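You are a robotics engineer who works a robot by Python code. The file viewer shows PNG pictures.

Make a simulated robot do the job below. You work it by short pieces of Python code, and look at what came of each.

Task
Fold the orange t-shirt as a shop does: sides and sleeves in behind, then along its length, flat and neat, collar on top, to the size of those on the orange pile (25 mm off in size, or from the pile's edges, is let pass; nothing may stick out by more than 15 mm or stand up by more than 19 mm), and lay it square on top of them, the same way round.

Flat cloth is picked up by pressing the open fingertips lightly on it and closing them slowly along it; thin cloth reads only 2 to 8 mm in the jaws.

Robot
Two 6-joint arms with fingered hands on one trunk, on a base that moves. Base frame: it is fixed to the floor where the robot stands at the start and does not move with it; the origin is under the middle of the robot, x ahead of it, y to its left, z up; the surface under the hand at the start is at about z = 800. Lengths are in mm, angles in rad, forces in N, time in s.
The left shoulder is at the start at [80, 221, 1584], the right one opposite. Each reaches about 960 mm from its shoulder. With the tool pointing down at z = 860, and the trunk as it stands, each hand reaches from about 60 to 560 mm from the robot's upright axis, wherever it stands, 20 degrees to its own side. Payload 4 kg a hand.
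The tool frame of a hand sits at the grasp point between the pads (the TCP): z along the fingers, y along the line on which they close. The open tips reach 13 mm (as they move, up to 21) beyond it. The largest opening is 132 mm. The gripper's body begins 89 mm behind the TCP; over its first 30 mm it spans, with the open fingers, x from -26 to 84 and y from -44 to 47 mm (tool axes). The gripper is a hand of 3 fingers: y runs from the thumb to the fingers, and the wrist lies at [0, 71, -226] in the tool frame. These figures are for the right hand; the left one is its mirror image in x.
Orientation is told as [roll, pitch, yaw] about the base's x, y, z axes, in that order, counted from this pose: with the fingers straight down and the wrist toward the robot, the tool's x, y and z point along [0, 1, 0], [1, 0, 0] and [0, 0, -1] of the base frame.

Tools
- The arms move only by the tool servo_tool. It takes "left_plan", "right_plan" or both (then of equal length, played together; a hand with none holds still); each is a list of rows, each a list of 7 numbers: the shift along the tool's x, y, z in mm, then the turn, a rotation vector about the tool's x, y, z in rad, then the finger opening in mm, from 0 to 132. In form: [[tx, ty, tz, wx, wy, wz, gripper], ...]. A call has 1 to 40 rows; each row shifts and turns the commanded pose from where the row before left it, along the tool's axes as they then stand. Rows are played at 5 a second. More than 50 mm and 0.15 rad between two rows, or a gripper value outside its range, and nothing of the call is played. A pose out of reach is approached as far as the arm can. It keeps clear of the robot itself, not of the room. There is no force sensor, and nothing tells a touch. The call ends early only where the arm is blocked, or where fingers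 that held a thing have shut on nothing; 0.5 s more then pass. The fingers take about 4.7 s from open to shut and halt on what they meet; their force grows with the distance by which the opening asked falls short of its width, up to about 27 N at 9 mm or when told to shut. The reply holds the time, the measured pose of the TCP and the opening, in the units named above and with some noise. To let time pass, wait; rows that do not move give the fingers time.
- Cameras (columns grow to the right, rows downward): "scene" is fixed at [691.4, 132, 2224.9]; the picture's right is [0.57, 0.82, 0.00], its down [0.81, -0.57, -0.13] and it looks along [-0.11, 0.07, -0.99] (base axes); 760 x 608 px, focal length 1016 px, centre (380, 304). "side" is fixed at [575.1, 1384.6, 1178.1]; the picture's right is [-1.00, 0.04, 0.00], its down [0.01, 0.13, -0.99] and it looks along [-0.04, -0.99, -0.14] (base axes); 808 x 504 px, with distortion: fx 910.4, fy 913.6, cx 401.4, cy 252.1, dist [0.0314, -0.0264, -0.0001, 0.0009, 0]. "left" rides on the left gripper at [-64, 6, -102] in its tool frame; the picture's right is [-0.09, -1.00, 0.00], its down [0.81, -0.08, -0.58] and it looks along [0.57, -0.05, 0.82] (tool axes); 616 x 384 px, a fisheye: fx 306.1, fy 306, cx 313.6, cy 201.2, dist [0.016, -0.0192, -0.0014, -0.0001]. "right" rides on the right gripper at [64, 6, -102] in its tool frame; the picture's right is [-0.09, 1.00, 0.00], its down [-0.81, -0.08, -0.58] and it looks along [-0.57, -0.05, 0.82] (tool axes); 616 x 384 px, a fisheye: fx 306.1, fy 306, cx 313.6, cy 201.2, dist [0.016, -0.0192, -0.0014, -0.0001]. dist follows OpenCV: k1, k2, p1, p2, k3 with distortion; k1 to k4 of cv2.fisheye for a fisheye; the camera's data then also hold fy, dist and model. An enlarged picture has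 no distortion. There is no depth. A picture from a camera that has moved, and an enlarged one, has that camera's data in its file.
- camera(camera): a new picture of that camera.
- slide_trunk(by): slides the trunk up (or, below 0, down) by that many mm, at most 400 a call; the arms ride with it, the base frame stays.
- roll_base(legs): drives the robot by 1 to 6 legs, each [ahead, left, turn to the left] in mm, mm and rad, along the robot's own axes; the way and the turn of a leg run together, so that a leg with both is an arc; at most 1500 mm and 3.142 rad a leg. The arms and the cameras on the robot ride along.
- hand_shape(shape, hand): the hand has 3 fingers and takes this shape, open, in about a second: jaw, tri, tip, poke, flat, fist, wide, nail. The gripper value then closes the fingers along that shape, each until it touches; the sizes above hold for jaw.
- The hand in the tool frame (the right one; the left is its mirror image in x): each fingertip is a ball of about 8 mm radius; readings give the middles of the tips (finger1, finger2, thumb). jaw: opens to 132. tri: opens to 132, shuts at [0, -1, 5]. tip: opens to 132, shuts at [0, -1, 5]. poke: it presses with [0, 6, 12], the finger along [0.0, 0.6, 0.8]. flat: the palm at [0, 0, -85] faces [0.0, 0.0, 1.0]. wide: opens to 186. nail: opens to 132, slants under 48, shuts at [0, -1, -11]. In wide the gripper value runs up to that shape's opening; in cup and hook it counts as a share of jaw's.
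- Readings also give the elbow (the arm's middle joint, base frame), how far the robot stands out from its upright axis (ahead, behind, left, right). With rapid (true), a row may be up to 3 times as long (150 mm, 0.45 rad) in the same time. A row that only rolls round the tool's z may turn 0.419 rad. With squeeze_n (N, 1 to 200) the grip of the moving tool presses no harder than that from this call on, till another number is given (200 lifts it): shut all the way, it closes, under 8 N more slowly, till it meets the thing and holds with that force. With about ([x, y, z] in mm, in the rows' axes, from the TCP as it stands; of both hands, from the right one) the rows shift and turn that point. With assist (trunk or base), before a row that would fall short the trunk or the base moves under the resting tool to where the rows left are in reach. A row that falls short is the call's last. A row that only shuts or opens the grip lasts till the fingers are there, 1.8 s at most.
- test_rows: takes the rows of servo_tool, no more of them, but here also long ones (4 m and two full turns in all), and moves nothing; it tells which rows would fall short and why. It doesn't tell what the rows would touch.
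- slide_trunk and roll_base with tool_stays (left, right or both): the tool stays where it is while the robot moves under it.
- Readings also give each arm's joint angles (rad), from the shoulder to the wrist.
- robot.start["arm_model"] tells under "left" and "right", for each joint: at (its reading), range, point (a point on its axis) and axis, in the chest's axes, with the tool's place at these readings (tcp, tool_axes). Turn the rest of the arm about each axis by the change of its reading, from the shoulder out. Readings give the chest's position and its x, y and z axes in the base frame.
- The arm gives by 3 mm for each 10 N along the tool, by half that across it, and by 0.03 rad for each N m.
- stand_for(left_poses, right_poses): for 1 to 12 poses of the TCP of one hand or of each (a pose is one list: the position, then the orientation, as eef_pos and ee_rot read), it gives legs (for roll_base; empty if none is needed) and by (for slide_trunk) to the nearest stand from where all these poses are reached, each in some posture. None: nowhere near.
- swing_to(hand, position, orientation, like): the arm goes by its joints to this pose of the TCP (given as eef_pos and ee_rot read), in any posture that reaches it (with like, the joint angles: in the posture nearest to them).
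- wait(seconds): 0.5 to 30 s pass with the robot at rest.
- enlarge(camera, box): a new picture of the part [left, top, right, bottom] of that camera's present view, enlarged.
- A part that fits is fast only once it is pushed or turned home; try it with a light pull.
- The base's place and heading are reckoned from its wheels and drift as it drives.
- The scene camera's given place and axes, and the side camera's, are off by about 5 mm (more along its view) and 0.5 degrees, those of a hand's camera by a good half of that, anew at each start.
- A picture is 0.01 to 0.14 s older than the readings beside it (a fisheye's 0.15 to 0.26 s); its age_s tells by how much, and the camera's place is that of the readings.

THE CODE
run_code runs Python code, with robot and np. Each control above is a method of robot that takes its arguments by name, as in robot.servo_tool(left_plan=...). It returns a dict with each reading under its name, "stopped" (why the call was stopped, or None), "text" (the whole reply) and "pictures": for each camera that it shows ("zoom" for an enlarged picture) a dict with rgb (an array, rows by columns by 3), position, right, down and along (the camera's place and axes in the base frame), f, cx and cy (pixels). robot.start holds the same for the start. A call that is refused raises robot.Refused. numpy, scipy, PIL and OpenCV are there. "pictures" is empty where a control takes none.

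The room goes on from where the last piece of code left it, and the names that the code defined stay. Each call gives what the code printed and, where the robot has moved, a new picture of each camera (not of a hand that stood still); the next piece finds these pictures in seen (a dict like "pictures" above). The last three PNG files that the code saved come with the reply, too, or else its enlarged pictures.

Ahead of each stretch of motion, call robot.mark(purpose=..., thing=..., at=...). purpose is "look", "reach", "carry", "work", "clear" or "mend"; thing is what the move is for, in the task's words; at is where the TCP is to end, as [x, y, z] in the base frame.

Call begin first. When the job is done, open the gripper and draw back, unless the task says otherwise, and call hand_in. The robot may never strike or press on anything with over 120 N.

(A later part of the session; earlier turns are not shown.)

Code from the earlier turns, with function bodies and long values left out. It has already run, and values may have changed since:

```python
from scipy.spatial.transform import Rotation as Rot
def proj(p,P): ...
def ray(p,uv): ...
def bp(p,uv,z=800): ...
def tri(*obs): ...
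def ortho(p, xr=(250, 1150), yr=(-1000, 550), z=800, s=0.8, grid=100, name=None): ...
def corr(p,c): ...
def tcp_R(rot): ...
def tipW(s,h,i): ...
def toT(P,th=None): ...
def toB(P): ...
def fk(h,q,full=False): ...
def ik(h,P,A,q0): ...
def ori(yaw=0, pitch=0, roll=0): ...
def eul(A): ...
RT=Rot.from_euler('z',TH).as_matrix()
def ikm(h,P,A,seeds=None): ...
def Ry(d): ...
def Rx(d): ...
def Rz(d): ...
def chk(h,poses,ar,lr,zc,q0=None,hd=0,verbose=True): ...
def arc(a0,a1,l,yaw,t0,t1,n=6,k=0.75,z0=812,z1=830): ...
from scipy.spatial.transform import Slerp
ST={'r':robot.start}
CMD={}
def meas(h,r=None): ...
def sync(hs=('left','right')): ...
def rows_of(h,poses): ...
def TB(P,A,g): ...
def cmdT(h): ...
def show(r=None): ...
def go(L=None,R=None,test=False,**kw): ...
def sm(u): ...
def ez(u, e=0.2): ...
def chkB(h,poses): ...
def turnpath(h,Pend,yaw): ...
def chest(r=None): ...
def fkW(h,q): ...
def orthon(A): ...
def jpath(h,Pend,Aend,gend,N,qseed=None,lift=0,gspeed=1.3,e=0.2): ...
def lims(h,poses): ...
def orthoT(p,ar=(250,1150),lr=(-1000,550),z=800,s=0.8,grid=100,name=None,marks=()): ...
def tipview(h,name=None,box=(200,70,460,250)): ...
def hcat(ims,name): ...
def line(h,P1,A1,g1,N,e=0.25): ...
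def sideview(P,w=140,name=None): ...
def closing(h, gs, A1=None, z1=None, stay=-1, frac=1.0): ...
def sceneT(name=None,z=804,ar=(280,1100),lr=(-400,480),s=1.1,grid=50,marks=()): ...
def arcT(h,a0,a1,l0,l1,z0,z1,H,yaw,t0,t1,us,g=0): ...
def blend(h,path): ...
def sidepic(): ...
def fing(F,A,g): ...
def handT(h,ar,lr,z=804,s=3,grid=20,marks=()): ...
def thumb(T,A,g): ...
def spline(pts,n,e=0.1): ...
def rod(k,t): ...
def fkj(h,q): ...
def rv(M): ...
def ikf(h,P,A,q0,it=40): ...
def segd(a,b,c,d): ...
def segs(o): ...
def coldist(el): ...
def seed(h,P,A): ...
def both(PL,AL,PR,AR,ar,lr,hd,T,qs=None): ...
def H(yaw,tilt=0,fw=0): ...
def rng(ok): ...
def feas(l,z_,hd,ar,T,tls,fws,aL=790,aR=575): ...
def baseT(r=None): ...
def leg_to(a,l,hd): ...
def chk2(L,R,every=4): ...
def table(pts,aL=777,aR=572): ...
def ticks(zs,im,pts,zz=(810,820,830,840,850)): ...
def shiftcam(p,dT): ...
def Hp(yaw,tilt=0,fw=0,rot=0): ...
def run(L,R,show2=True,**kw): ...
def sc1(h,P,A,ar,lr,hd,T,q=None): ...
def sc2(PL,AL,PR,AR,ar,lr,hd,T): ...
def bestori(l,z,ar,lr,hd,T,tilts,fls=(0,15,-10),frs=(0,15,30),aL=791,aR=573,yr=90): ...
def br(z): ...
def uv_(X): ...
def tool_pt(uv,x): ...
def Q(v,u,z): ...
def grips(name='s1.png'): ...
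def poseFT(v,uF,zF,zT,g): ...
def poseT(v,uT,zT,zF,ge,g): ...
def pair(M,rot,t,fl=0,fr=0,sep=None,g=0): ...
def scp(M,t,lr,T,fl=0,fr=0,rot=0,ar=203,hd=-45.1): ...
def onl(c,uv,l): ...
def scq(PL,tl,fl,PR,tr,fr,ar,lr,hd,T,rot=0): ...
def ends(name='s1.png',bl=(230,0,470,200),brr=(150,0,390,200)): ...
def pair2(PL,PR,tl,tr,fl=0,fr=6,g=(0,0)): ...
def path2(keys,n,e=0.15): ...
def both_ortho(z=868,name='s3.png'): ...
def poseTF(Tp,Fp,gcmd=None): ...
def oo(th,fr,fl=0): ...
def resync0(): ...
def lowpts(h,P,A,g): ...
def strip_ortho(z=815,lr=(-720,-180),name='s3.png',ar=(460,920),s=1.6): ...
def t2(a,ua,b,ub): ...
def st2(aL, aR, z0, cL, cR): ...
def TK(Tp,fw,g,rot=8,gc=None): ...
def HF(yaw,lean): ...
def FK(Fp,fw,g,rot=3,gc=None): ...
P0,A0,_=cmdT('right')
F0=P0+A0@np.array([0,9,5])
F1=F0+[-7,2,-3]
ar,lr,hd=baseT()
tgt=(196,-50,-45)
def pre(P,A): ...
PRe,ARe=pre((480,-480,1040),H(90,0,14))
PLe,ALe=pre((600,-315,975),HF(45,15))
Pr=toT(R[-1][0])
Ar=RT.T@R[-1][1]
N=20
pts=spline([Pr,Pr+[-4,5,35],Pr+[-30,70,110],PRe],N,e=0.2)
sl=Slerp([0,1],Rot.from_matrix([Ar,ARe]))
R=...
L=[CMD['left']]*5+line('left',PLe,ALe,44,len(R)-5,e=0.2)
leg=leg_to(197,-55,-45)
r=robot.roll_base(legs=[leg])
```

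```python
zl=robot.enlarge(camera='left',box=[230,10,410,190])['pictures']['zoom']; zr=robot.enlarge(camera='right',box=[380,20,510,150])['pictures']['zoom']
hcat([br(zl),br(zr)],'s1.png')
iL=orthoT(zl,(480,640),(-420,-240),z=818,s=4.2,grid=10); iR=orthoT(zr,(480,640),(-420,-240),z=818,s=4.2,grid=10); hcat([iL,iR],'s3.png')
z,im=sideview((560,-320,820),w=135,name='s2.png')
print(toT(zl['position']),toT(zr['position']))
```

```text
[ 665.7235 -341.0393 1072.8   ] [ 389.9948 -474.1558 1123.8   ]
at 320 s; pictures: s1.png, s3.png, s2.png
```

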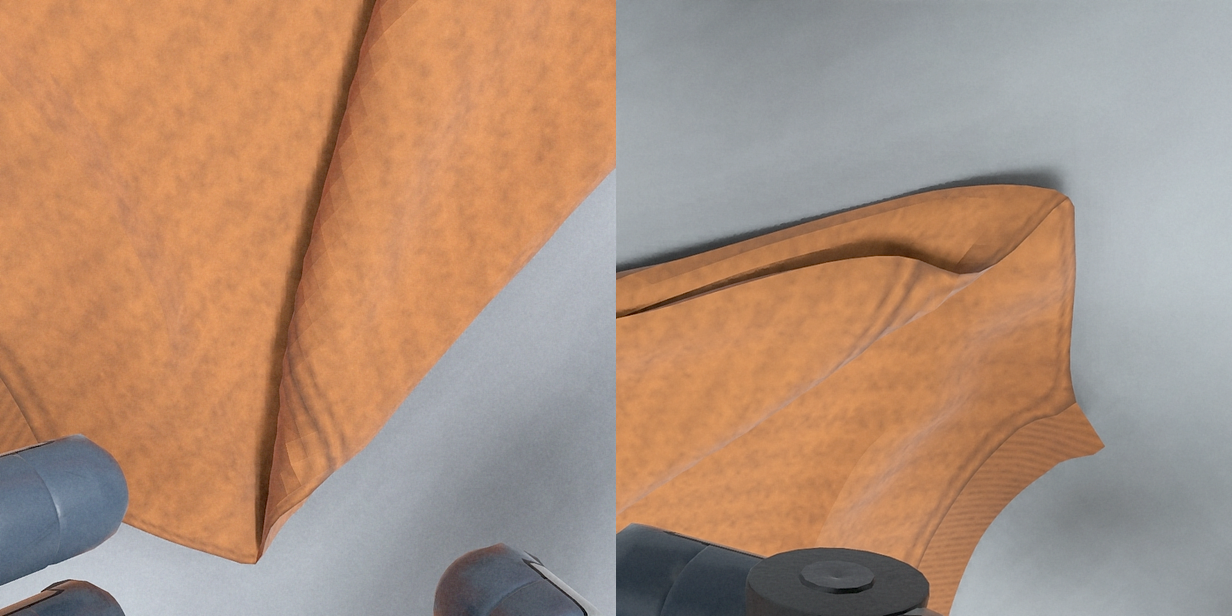

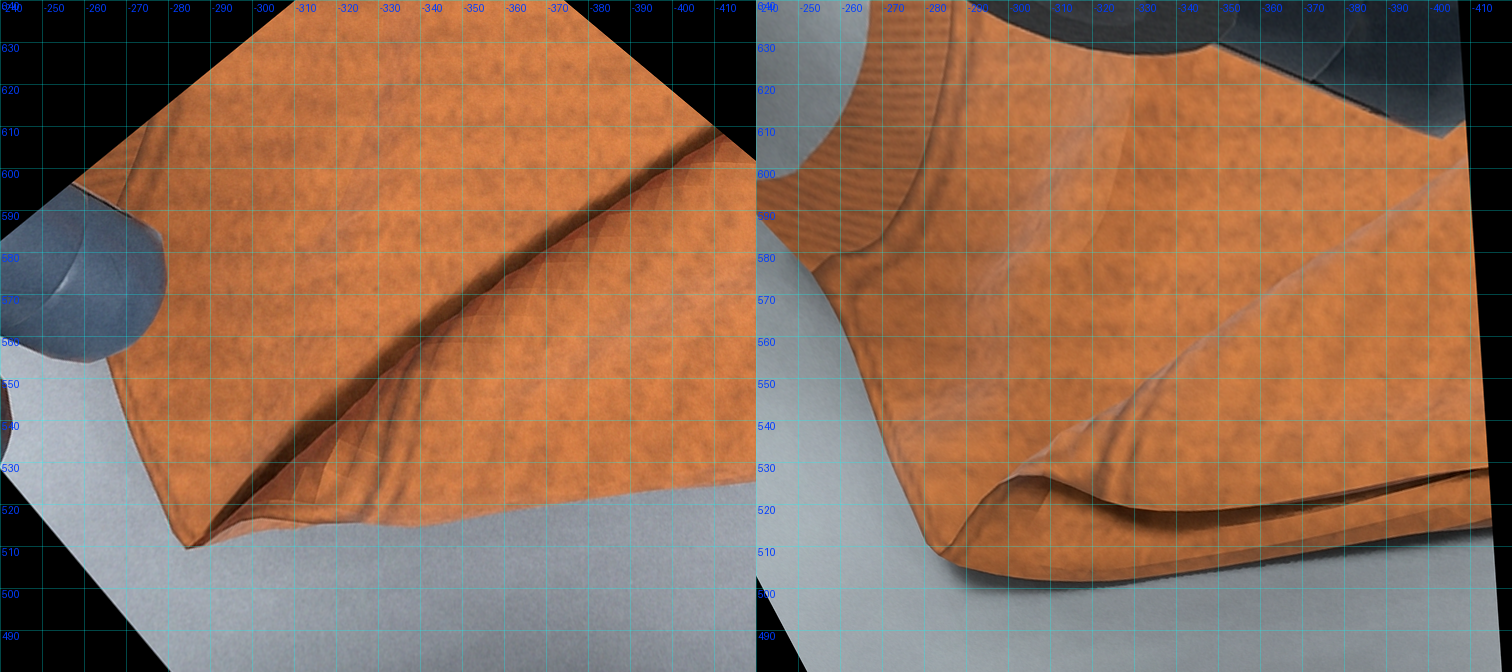

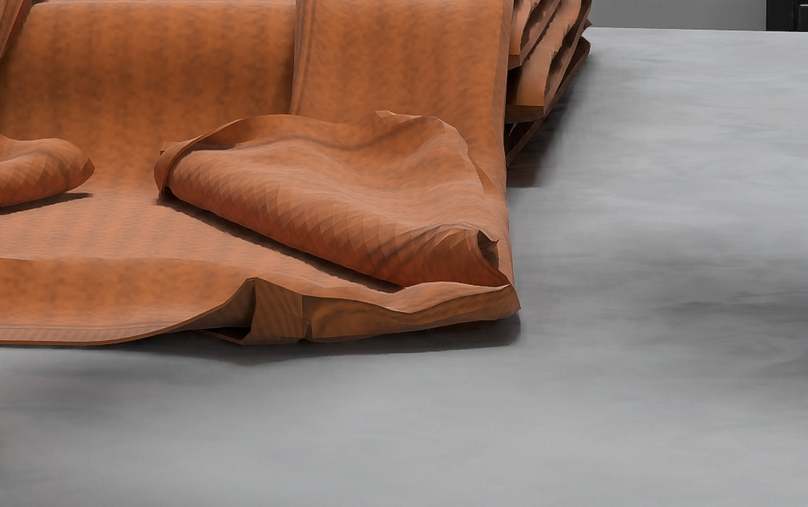

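```python
def seqTF(keys):
    o=[]
    for k in keys: o.append(poseTF(k[0],k[1],k[2] if len(k)>2 else None))
    return o
p1=poseTF((527,-349,846),(566,-318,830)); 
P0,A0,g0=cmdT('left'); P1=toT(p1[0]); A1=RT.T@p1[1]
L=line('left',P1,A1,p1[2],7,e=0.3)
L+=seqTF([((527,-349,837),(564,-319.5,822)),((527,-349,831),(562.5,-321,817)),((527.5,-348.6,829),(561.5,-321.6,815.5)),
          ((531,-346,827.5),(560.5,-322.4,815.3)),((534,-343.5,826),(559.5,-323.2,815.2)),((537,-341,824.5),(558.7,-323.8,815.2)),((539.5,-339,823.3),(558,-324.4,815.2)),((541.5,-337.6,822.5),(557.5,-324.8,815.3),0),((541.5,-337.6,822.5),(557.5,-324.8,815.3),0)])
print([round(float(x[2]),1) for x in L])
robot.mark(purpose='mend',thing='orange t-shirt, near flap at the shoulder',at=L[-1][0].tolist())
r=run(L,None)
if r:
    z1,i1=tipview('left',box=(170,40,460,300)); z2=robot.enlarge(camera='right',box=[380,20,510,150])['pictures']['zoom']
    hcat([i1,br(z2)],'s1.png'); z,im=sideview((570,-320,830),w=135,name='s2.png')
```

```text
[43.6, 42.3, 40.5, 38.8, 37.0, 35.7, 35.3, 32.6, 30.3, 28.5, 22.7, 17.3, 12.2, 7.9, 0.0, 0.0]
7 sc 3.5 dd 290 cd 197 [ 547. -333.  834.] [-0.08  0.02  0.    1.47  0.99 -1.55  1.5 ] [ 477. -481. 1040.] [-0.38  0.07  0.    2.11 -0.55 -1.65 -2.08]
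15 sc 3.5 dd 302 cd 200 [ 551. -330.  823.] [-0.07  0.03  0.    1.43  1.   -1.54  1.46] [ 477. -481. 1040.] [-0.38  0.07  0.    2.11 -0.55 -1.65 -2.08]
worst 2.33 [(np.float64(29.1), np.float64(0.022), 'zmin', np.float64(823.0))]
t 323.9 stopped None base [179.8, -85.0, -0.971] chest [184.9, -87.6, 1465.5]
left T [ 550.7 -330.4  822.5] cmd [ 550.9 -330.1  823. ] rpy [ 0.2 16.8 38.4] dA 0.009 g 7.0 tips [[-11.9, 7.8, 2.4], [12.1, 7.2, 2.9], [-0.9, -6.2, 1.1]] q [-0.079, 0.019, 0.0, 1.45, 0.991, -1.539, 1.471]
right T [ 476.4 -482.2 1040.1] cmd [ 476.5 -481.  1040.5] rpy [-13.8   0.   89.4] dA 0.002 g 43.7 tips [[11.6, 29.7, 4.9], [-12.9, 30.3, 5.3], [0.3, -30.0, 4.1]] q [-0.379, 0.054, 0.0, 2.135, -0.546, -1.655, -2.089]
at 324 s; pictures: scene, left, side, s1.png, s2.png
```

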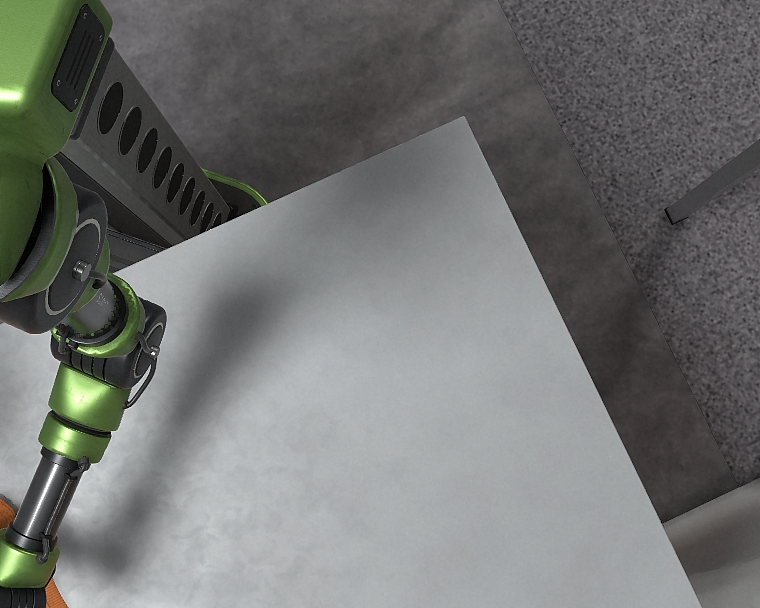

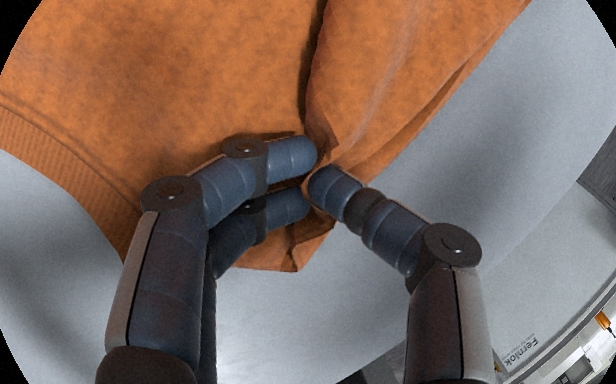

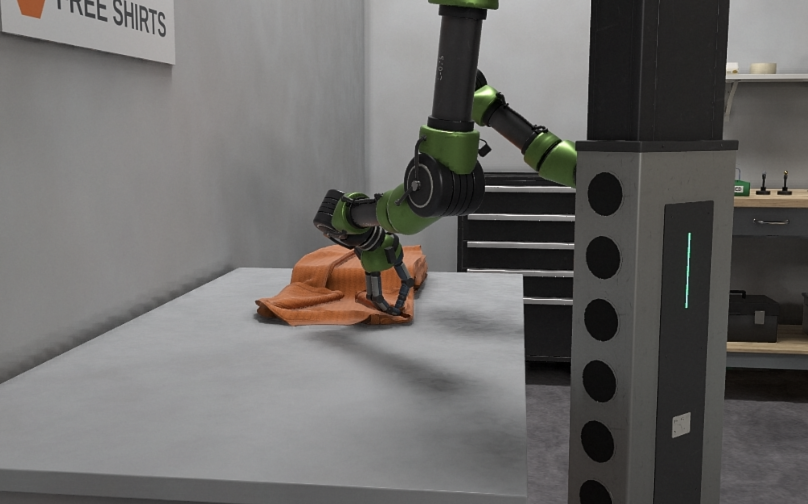

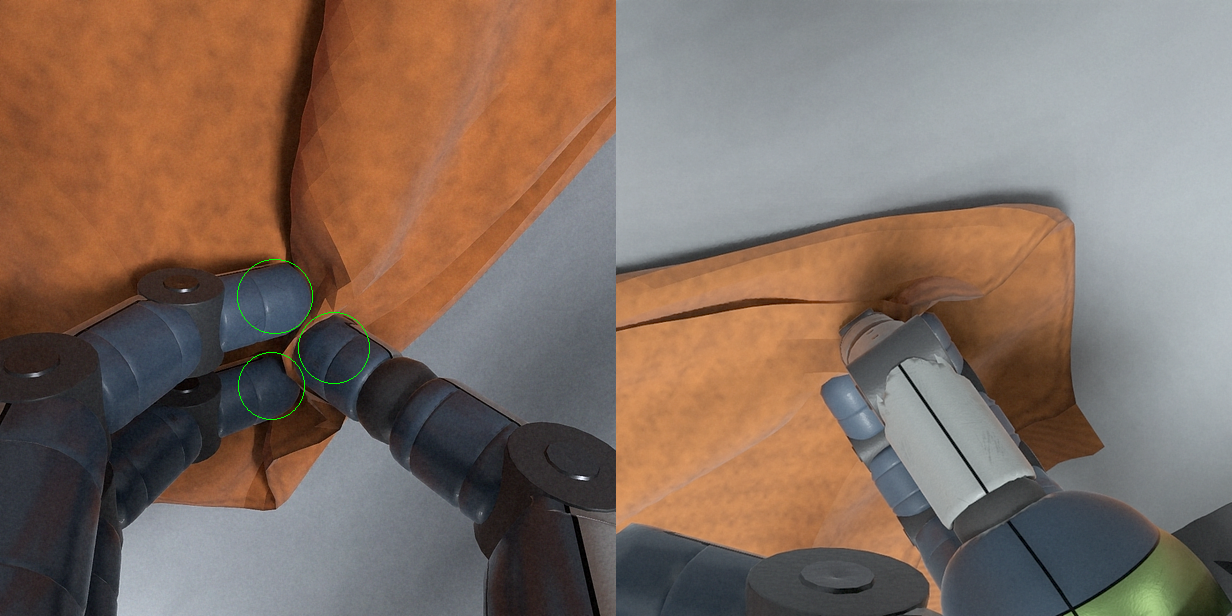

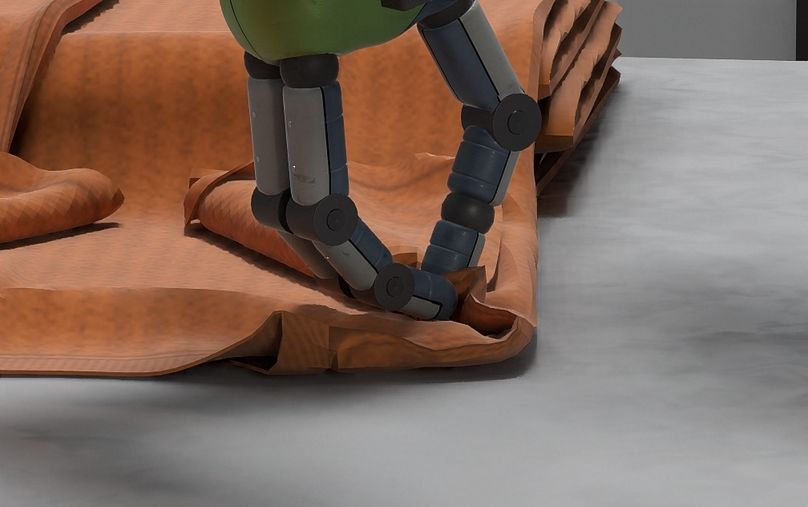

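```python
P0,A0,_=cmdT('left'); N=11; L=[]
for i in range(1,N+1):
    u=float(ez(i/N,0.2)); L.append(TB(P0+np.array([42*u,-1*u,27*max(0,np.sin(np.pi*u))**0.7+4*u]),Rz(-10*u)@A0,0))
robot.mark(purpose='mend',thing='orange t-shirt, near flap at the shoulder',at=L[-1][0].tolist())
r=run(L,None,show2=False)
if r:
    z1,i1=tipview('left',box=(170,40,460,300)); z2=robot.enlarge(camera='right',box=[380,20,510,150])['pictures']['zoom']
    hcat([i1,br(z2)],'s1.png'); z,im=sideview((670,-320,830),w=220,name='s2.png')
    pL,pR=strip_ortho(z=812,lr=(-620,-180),name='s3.png',ar=(460,920),s=1.9)
```

```text
t 326.7 stopped None base [179.8, -85.0, -0.971] chest [185.2, -87.9, 1465.5]
left T [ 592.7 -331.8  826.7] cmd [ 592.9 -331.1  827. ] rpy [ 0.4 17.1 28.9] dA 0.007 g 5.2 tips [[-12.4, 6.8, 4.4], [11.7, 7.2, 3.7], [-0.9, -6.2, 1.1]] q [-0.01, 0.162, 0.0, 1.288, 0.96, -1.724, 1.328]
right T [ 476.5 -482.2 1040.1] cmd [ 476.5 -481.  1040.5] rpy [-13.8   0.   89.4] dA 0.002 g 43.7 tips [[11.6, 29.7, 4.9], [-12.9, 30.3, 5.3], [0.3, -30.0, 4.1]] q [-0.379, 0.052, 0.0, 2.135, -0.546, -1.655, -2.089]
at 327 s; pictures: scene, left, side, s1.png, s2.png, s3.png
```

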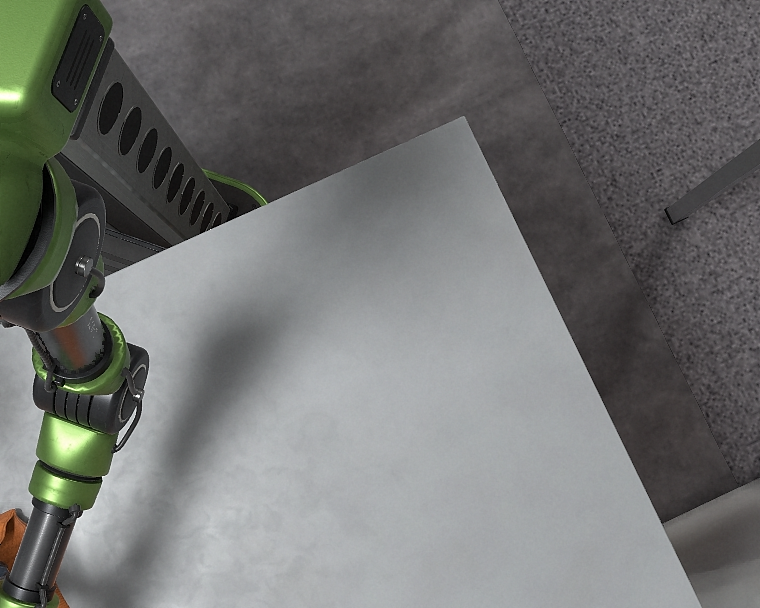

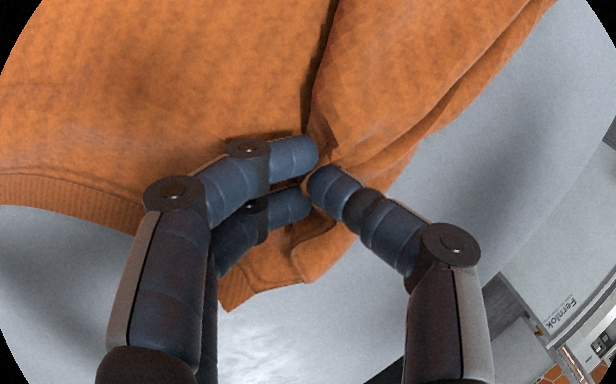

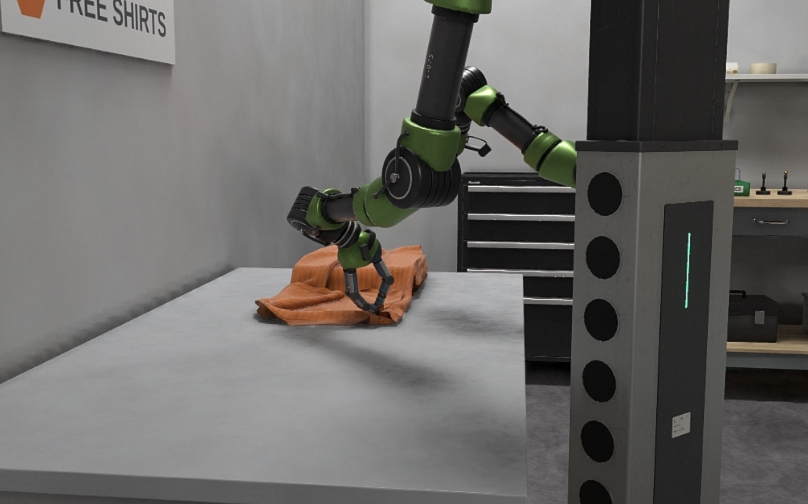

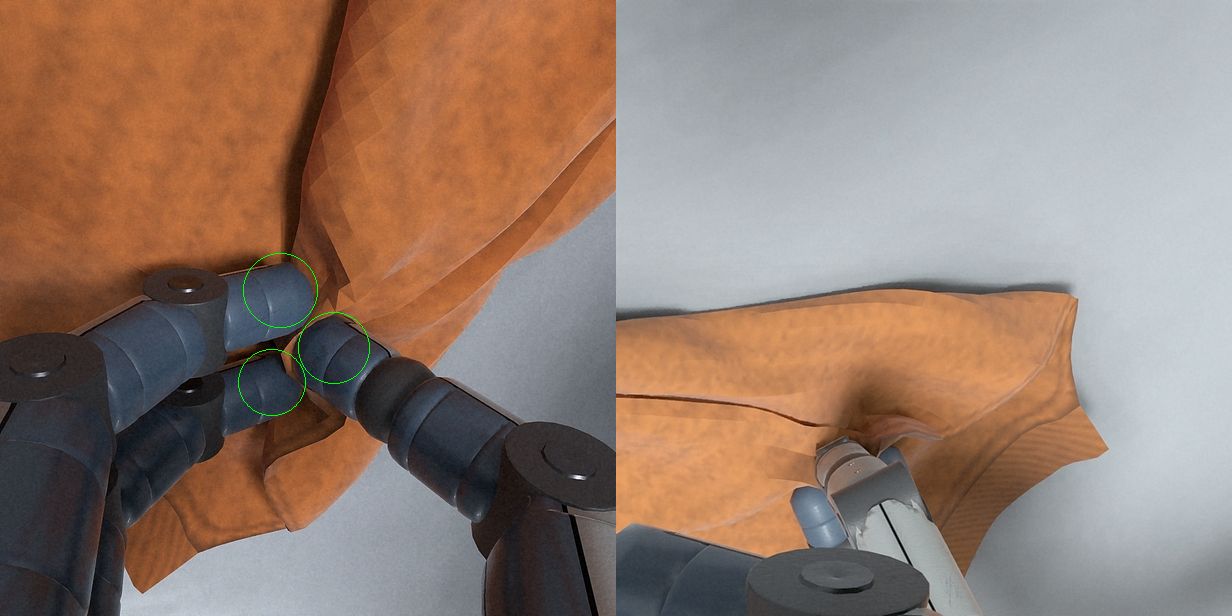

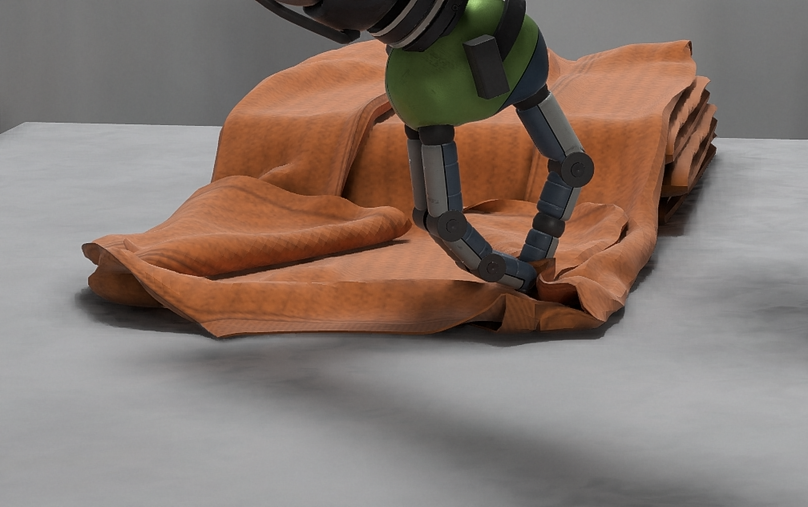

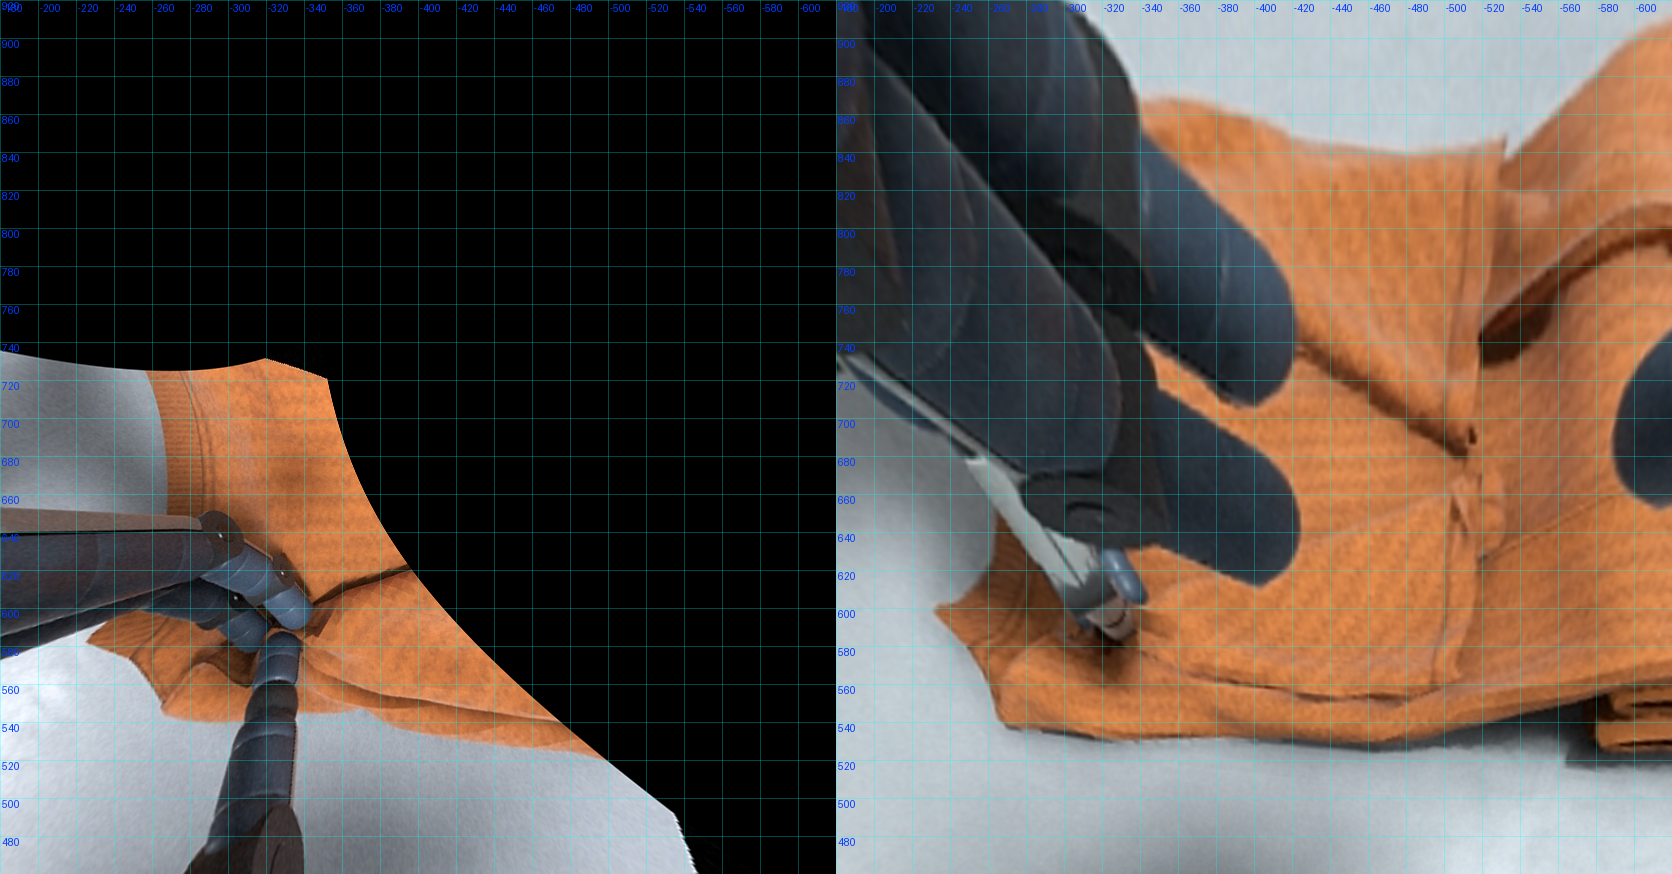

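```python
P0,A0,_=cmdT('left'); T0=P0+A0@np.array([0,-10,4]); F0=P0+A0@np.array([0,9,5]); print(T0.round(1),F0.round(1))
d=(F0-T0); d[2]=0; d/=np.linalg.norm(d)
L=seqTF([(T0+[0,0,-2]-d*1,F0+[0,0,-2]+d*1,3),(T0-d*1.5+[0,0,2],F0+d*5+[0,0,-2]),(T0-d*2+[0,0,7],F0+d*9+[0,0,-1]),(T0-d*2+[0,0,13],F0+d*13+[0,0,2]),(T0-d*1+[0,0,25],F0+d*17+[0,0,13])])
Pa=toT(L[-1][0]); Aa=RT.T@L[-1][1]; ga=L[-1][2]
Pe=np.array([775,-325,955.]); Ae=HF(120,14); N=15
pts=spline([Pa,Pa+[30,8,55],(700,-315,940),Pe],N,e=0.15); sl=Slerp([0,1],Rot.from_matrix([Aa,Ae]))
L+=[TB(p,sl(min(1,float(ez((i+1)/N,0.15)))).as_matrix(),ga+(46-ga)*min(1,(i+1)/6)) for i,p in enumerate(pts)]
R=[CMD['right']]*9+line('right',(500,-400,1020),H(90,8,16),44,len(L)-9,e=0.3)
print([round(float(x[2]),1) for x in L[:6]])
robot.mark(purpose='reach',thing='orange t-shirt, far flap at the shoulder',at=L[-1][0].tolist())
chk2(L,R,every=4); go(L,R,test=True)
```

```text
[ 583.5 -336.2  826.1] [ 599.2 -327.7  819.5]
[3.0, 9.5, 15.3, 20.3, 23.4, 27.1]
3 sc 2.0 dd 332 cd 201 [ 598. -328.  834.] [ 0.08  0.23  0.    1.14  1.09 -1.81  1.24] [ 477. -481. 1040.] [-0.38  0.07  0.    2.11 -0.55 -1.65 -2.08]
7 sc 2.9 dd 317 cd 201 [ 614. -323.  876.] [ 0.12  0.12  0.    1.42  1.12 -1.71  1.5 ] [ 477. -481. 1040.] [-0.38  0.07  0.    2.11 -0.55 -1.65 -2.08]
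11 sc 3.6 dd 307 cd 194 [ 660. -315.  924.] [ 0.17  0.01  0.    1.72  1.02 -1.42  1.9 ] [ 481. -467. 1037.] [-0.44  0.05  0.    2.12 -0.6  -1.65 -2.03]
15 sc 3.6 dd 298 cd 179 [ 727. -317.  947.] [ 0.15  0.02  0.    1.81  0.71 -1.12  2.33] [ 493. -425. 1026.] [-0.6   0.01  0.    2.1  -0.73 -1.65 -1.89]
19 sc 2.6 dd 256 cd 174 [ 775. -325.  955.] [ 0.09  0.08  0.    1.78  0.33 -0.97  2.74] [ 500. -400. 1020.] [-0.7  -0.    0.    2.08 -0.81 -1.66 -1.8 ]
worst 1.83 [(np.float64(17.8), np.float64(0.126), 'zmin', np.float64(825.0)), (np.float64(11.3), np.float64(0.018), 'zmin', np.float64(1020.0))]
every row is in reach
left fingertips at the last pose, as now bent (base frame): [[715.0, -447.0, 949.0], [693.0, -455.0, 949.0], [708.0, -462.0, 955.0]]
right fingertips at the last pose, as now bent (base frame): [[417.0, -453.0, 1007.0], [440.0, -457.0, 1014.0], [415.0, -514.0, 1020.0]]
at 327 s; pictures: scene, side
```

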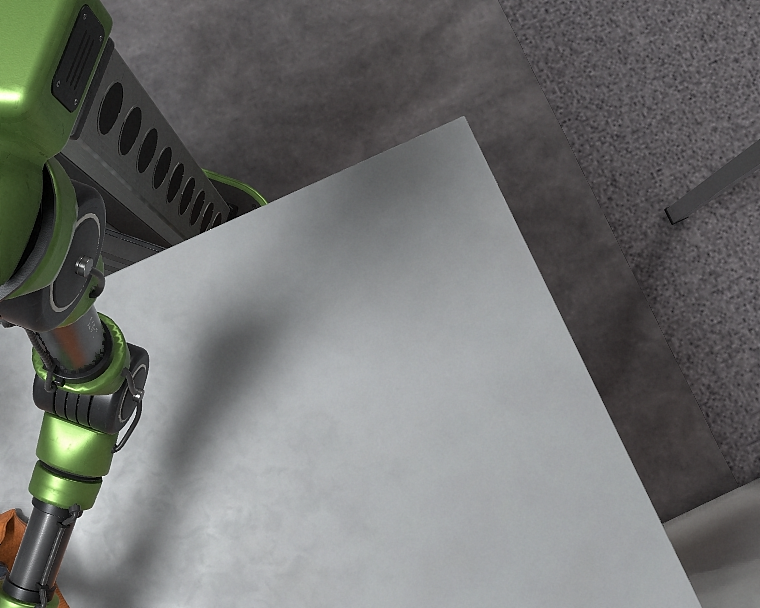

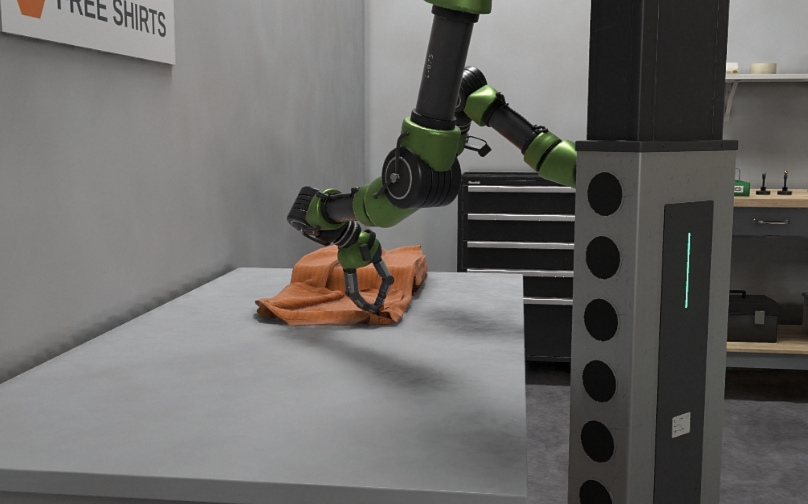

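```python
R=[CMD['right']]*9+line('right',(505,-345,1005),H(90,4,18),44,len(L)-9,e=0.3)
r=run(L,R)
if r:
    pL,pR=strip_ortho(z=818,lr=(-620,-180),name='s3.png',ar=(460,920),s=1.9)
    z,im=sideview((670,-320,830),w=220,name='s2.png')
```

```text
7 sc 2.9 dd 317 cd 201 [ 614. -323.  876.] [ 0.12  0.12  0.    1.42  1.12 -1.71  1.5 ] [ 477. -481. 1040.] [-0.38  0.07  0.    2.11 -0.55 -1.65 -2.08]
15 sc 3.3 dd 282 cd 171 [ 727. -317.  947.] [ 0.15  0.02  0.    1.81  0.71 -1.12  2.33] [ 496. -387. 1016.] [-0.68 -0.02  0.    2.11 -0.71 -1.67 -1.8 ]
19 sc 2.6 dd 227 cd 166 [ 775. -325.  955.] [ 0.09  0.08  0.    1.78  0.33 -0.97  2.74] [ 505. -345. 1005.] [-0.81 -0.03  0.    2.08 -0.78 -1.7  -1.68]
worst 1.83 [(np.float64(17.8), np.float64(0.126), 'zmin', np.float64(825.0)), (np.float64(18.6), np.float64(0.013), 'zmin', np.float64(1005.0))]
t 332.1 stopped None base [179.8, -85.0, -0.971] chest [185.2, -87.2, 1465.5]
left T [ 774.9 -326.2  954.6] cmd [ 775. -325.  955.] rpy [  0.   14.2 119.7] dA 0.006 g 45.9 tips [[-12.2, 30.8, 4.8], [12.2, 31.1, 5.1], [0.3, -32.2, 4.0]] q [0.082, 0.066, 0.0, 1.799, 0.332, -0.972, 2.747]
right T [ 504.  -346.4 1004.4] cmd [ 505. -345. 1005.] rpy [-17.9   3.6  88.9] dA 0.005 g 43.7 tips [[11.6, 29.7, 4.9], [-12.9, 30.3, 5.3], [0.3, -30.0, 4.1]] q [-0.806, -0.047, 0.0, 2.101, -0.775, -1.698, -1.684]
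at 332 s; pictures: scene, right, left, side, s3.png, s2.png
```

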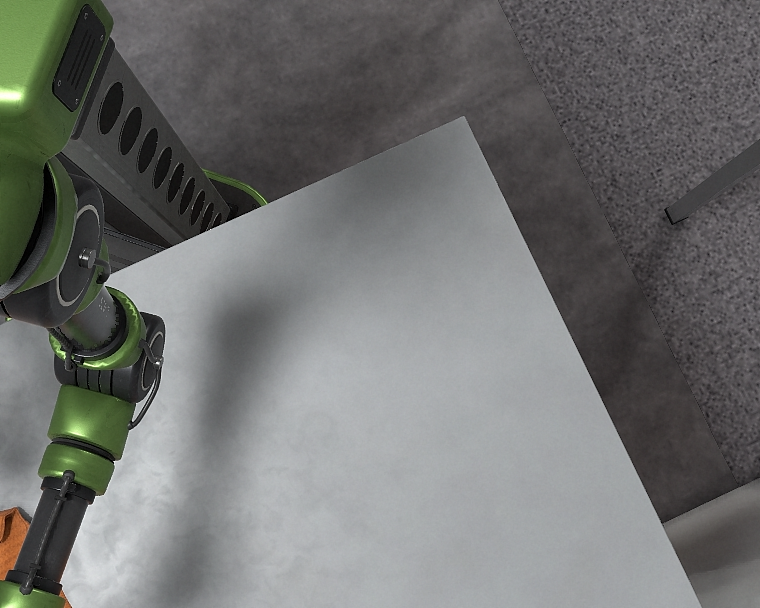

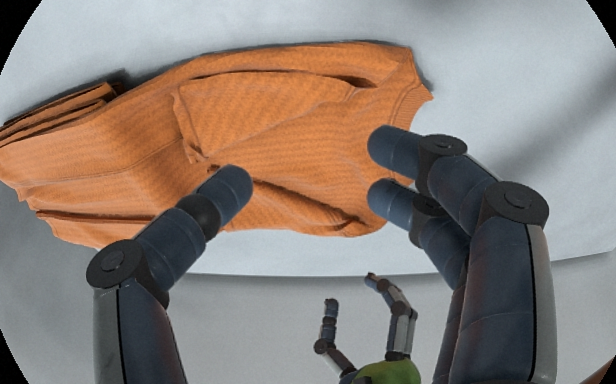

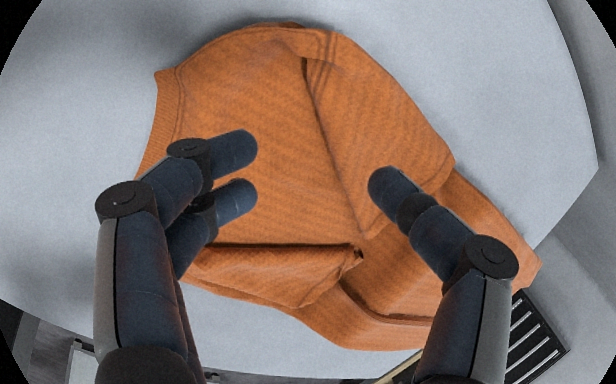

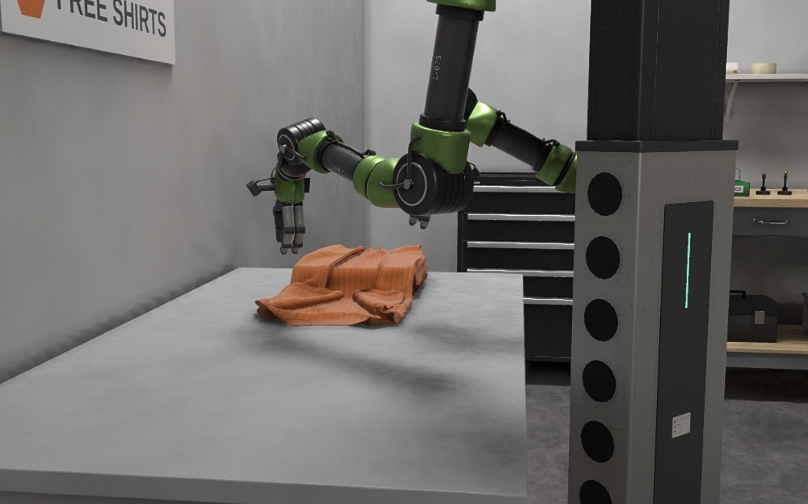

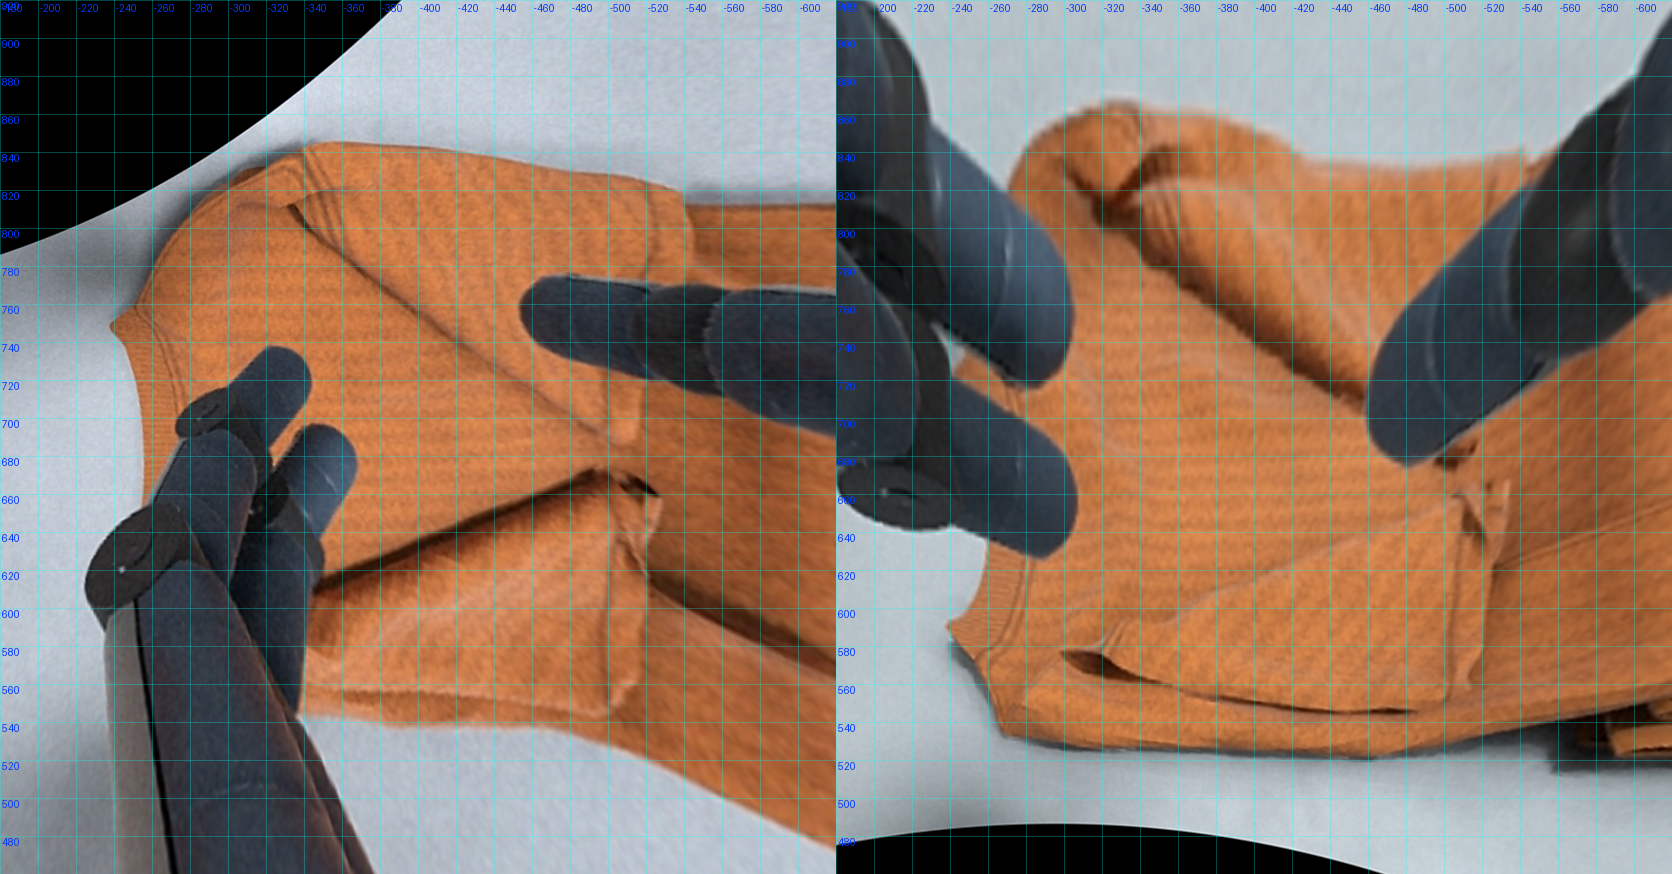

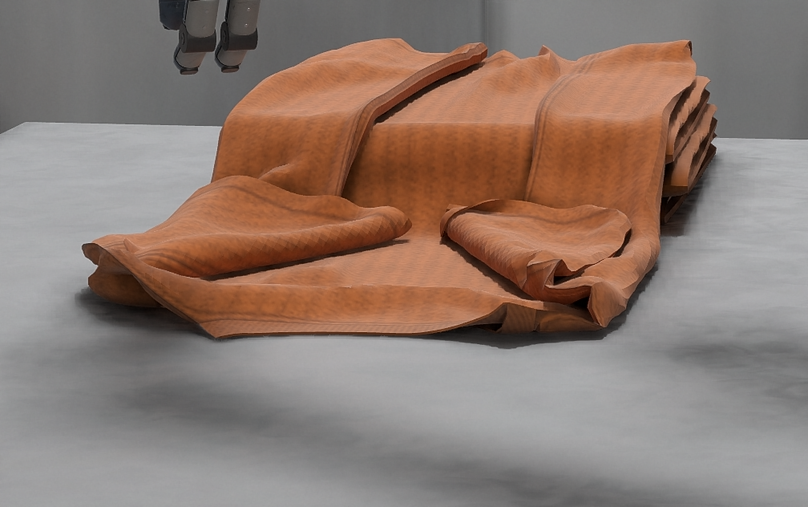

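```python
zl=robot.enlarge(camera='left',box=[210,0,390,180])['pictures']['zoom']; zr=robot.enlarge(camera='right',box=[270,150,400,280])['pictures']['zoom']
hcat([br(zl),br(zr)],'s1.png')
iL=orthoT(zl,(720,880),(-430,-250),z=822,s=4.2,grid=10); iR=orthoT(zr,(720,880),(-430,-250),z=822,s=4.2,grid=10); hcat([iL,iR],'s3.png')
z,im=sideview((780,-320,820),w=135,name='s2.png')
print(toT(zl['position']),toT(zr['position']))
```

```text
[ 815.9122 -267.2578 1052.5   ] [ 411.7478 -333.9686 1080.7   ]
at 332 s; pictures: s1.png, s3.png, s2.png
```

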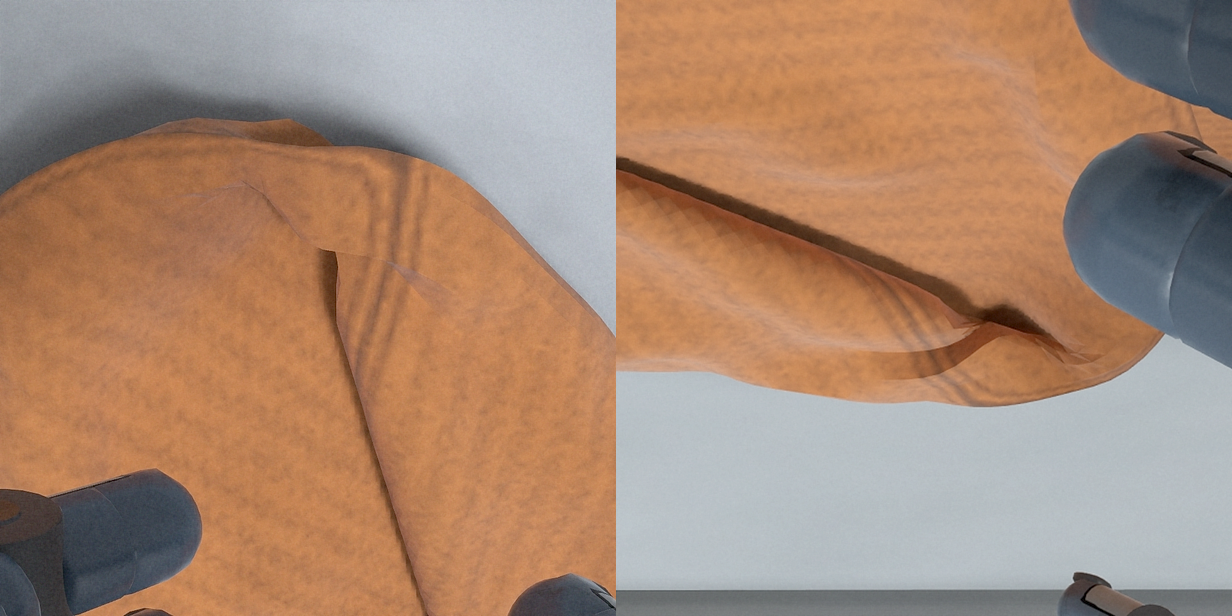

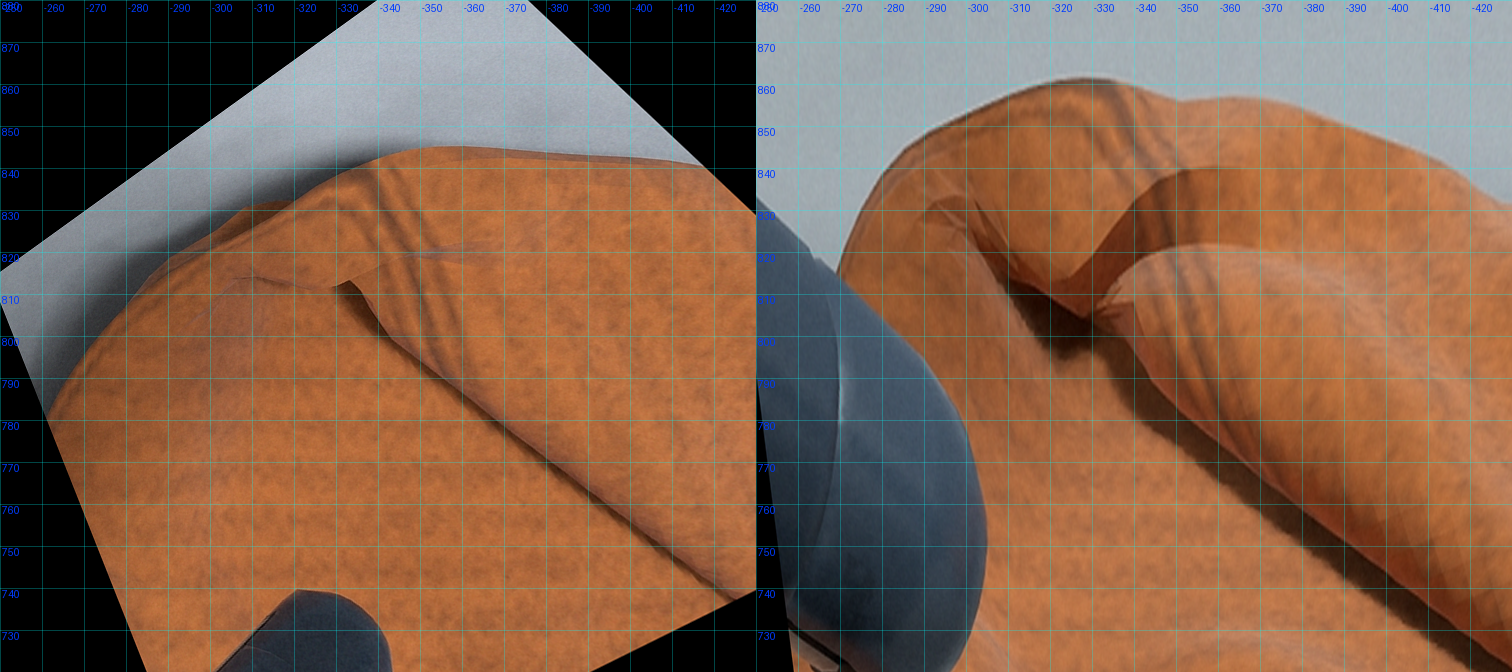

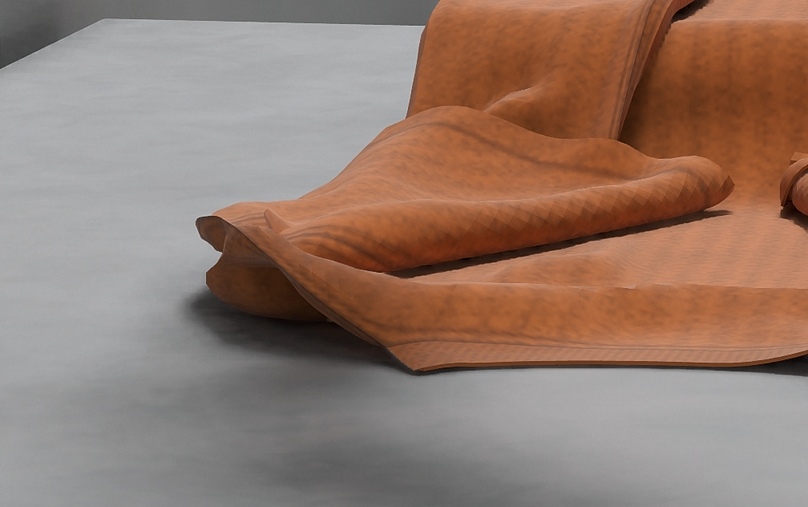

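```python
yw=np.radians(122); d=np.array([np.cos(yw),np.sin(yw),0]); E=np.array([786,-358,0.])
def K(t,zt,f,zf,g=None): return (E+d*t+[0,0,zt],E+d*f+[0,0,zf],g)
p1=poseTF(*K(-30,845,19,830)); P1=toT(p1[0]); A1=RT.T@p1[1]
L=line('left',P1,A1,p1[2],6,e=0.3)
L+=seqTF([K(-30,835,16,822),K(-30,829,14,817),K(-29.5,826,13,815.3),K(-25,825,12,815),K(-21,824,11,815),K(-17,823,10,815),K(-13.5,822,9,815),K(-12,821.3,8,815,0),K(-12,821.3,8,815,0)])
print([round(float(x[2]),1) for x in L])
Pg=toT(L[-1][0]); Ag=RT.T@L[-1][1]; ar,lr,hd=baseT()
for rot in (0,6,12): s=sc1('left',Pg+[-64,-12,4],Rz(rot)@Ag,ar,lr,hd,1465); print(rot,s[0],s[1].round(2))
robot.mark(purpose='mend',thing='orange t-shirt, far flap at the shoulder',at=L[-1][0].tolist())
r=run(L,None)
if r:
    z1,i1=tipview('left',box=(170,40,460,300)); z2=robot.enlarge(camera='right',box=[270,150,400,280])['pictures']['zoom']
    hcat([i1,br(z2)],'s1.png'); z,im=sideview((780,-320,830),w=135,name='s2.png')
```

```text
[45.2, 42.9, 40.1, 37.3, 35.0, 34.2, 30.8, 28.6, 26.8, 21.3, 16.2, 11.2, 6.6, 0.0, 0.0]
0 1.0691613104057263 [-0.09  0.06  0.    1.42  0.2  -0.53  2.9 ]
6 -1.1071766314252063 [-0.13  0.05  0.    1.42 -0.02 -0.52 -3.11]
12 1.6026406759171152 [-0.16  0.06  0.    1.42 -0.24 -0.54 -2.84]
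7 sc 3.1 dd 231 cd 166 [ 789. -363.  827.] [ 0.03  0.18  0.    1.27  0.39 -0.56  2.66] [ 505. -345. 1005.] [-0.81 -0.03  0.    2.08 -0.78 -1.7  -1.68]
14 sc 3.1 dd 235 cd 166 [ 786. -358.  822.] [ 0.04  0.16  0.    1.28  0.42 -0.54  2.62] [ 505. -345. 1005.] [-0.81 -0.03  0.    2.08 -0.78 -1.7  -1.68]
worst 2.62 [(np.float64(28.5), np.float64(0.023), 'zmin', np.float64(822.0))]
t 335.6 stopped None base [179.9, -85.0, -0.971] chest [185.3, -87.4, 1465.5]
left T [ 785.8 -359.6  821.8] cmd [ 786.2 -358.3  822.3] rpy [ -0.2  15.1 121.7] dA 0.006 g 7.8 tips [[-11.7, 7.7, 3.7], [11.8, 4.7, 2.0], [0.6, -6.7, 1.5]] q [0.03, 0.145, 0.0, 1.309, 0.403, -0.541, 2.642]
right T [ 504.1 -346.7 1004.6] cmd [ 505. -345. 1005.] rpy [-17.9   3.6  88.9] dA 0.005 g 43.7 tips [[11.6, 29.7, 4.9], [-12.9, 30.3, 5.3], [0.3, -30.0, 4.1]] q [-0.806, -0.047, 0.0, 2.101, -0.775, -1.7, -1.684]
at 336 s; pictures: scene, left, side, s1.png, s2.png
```

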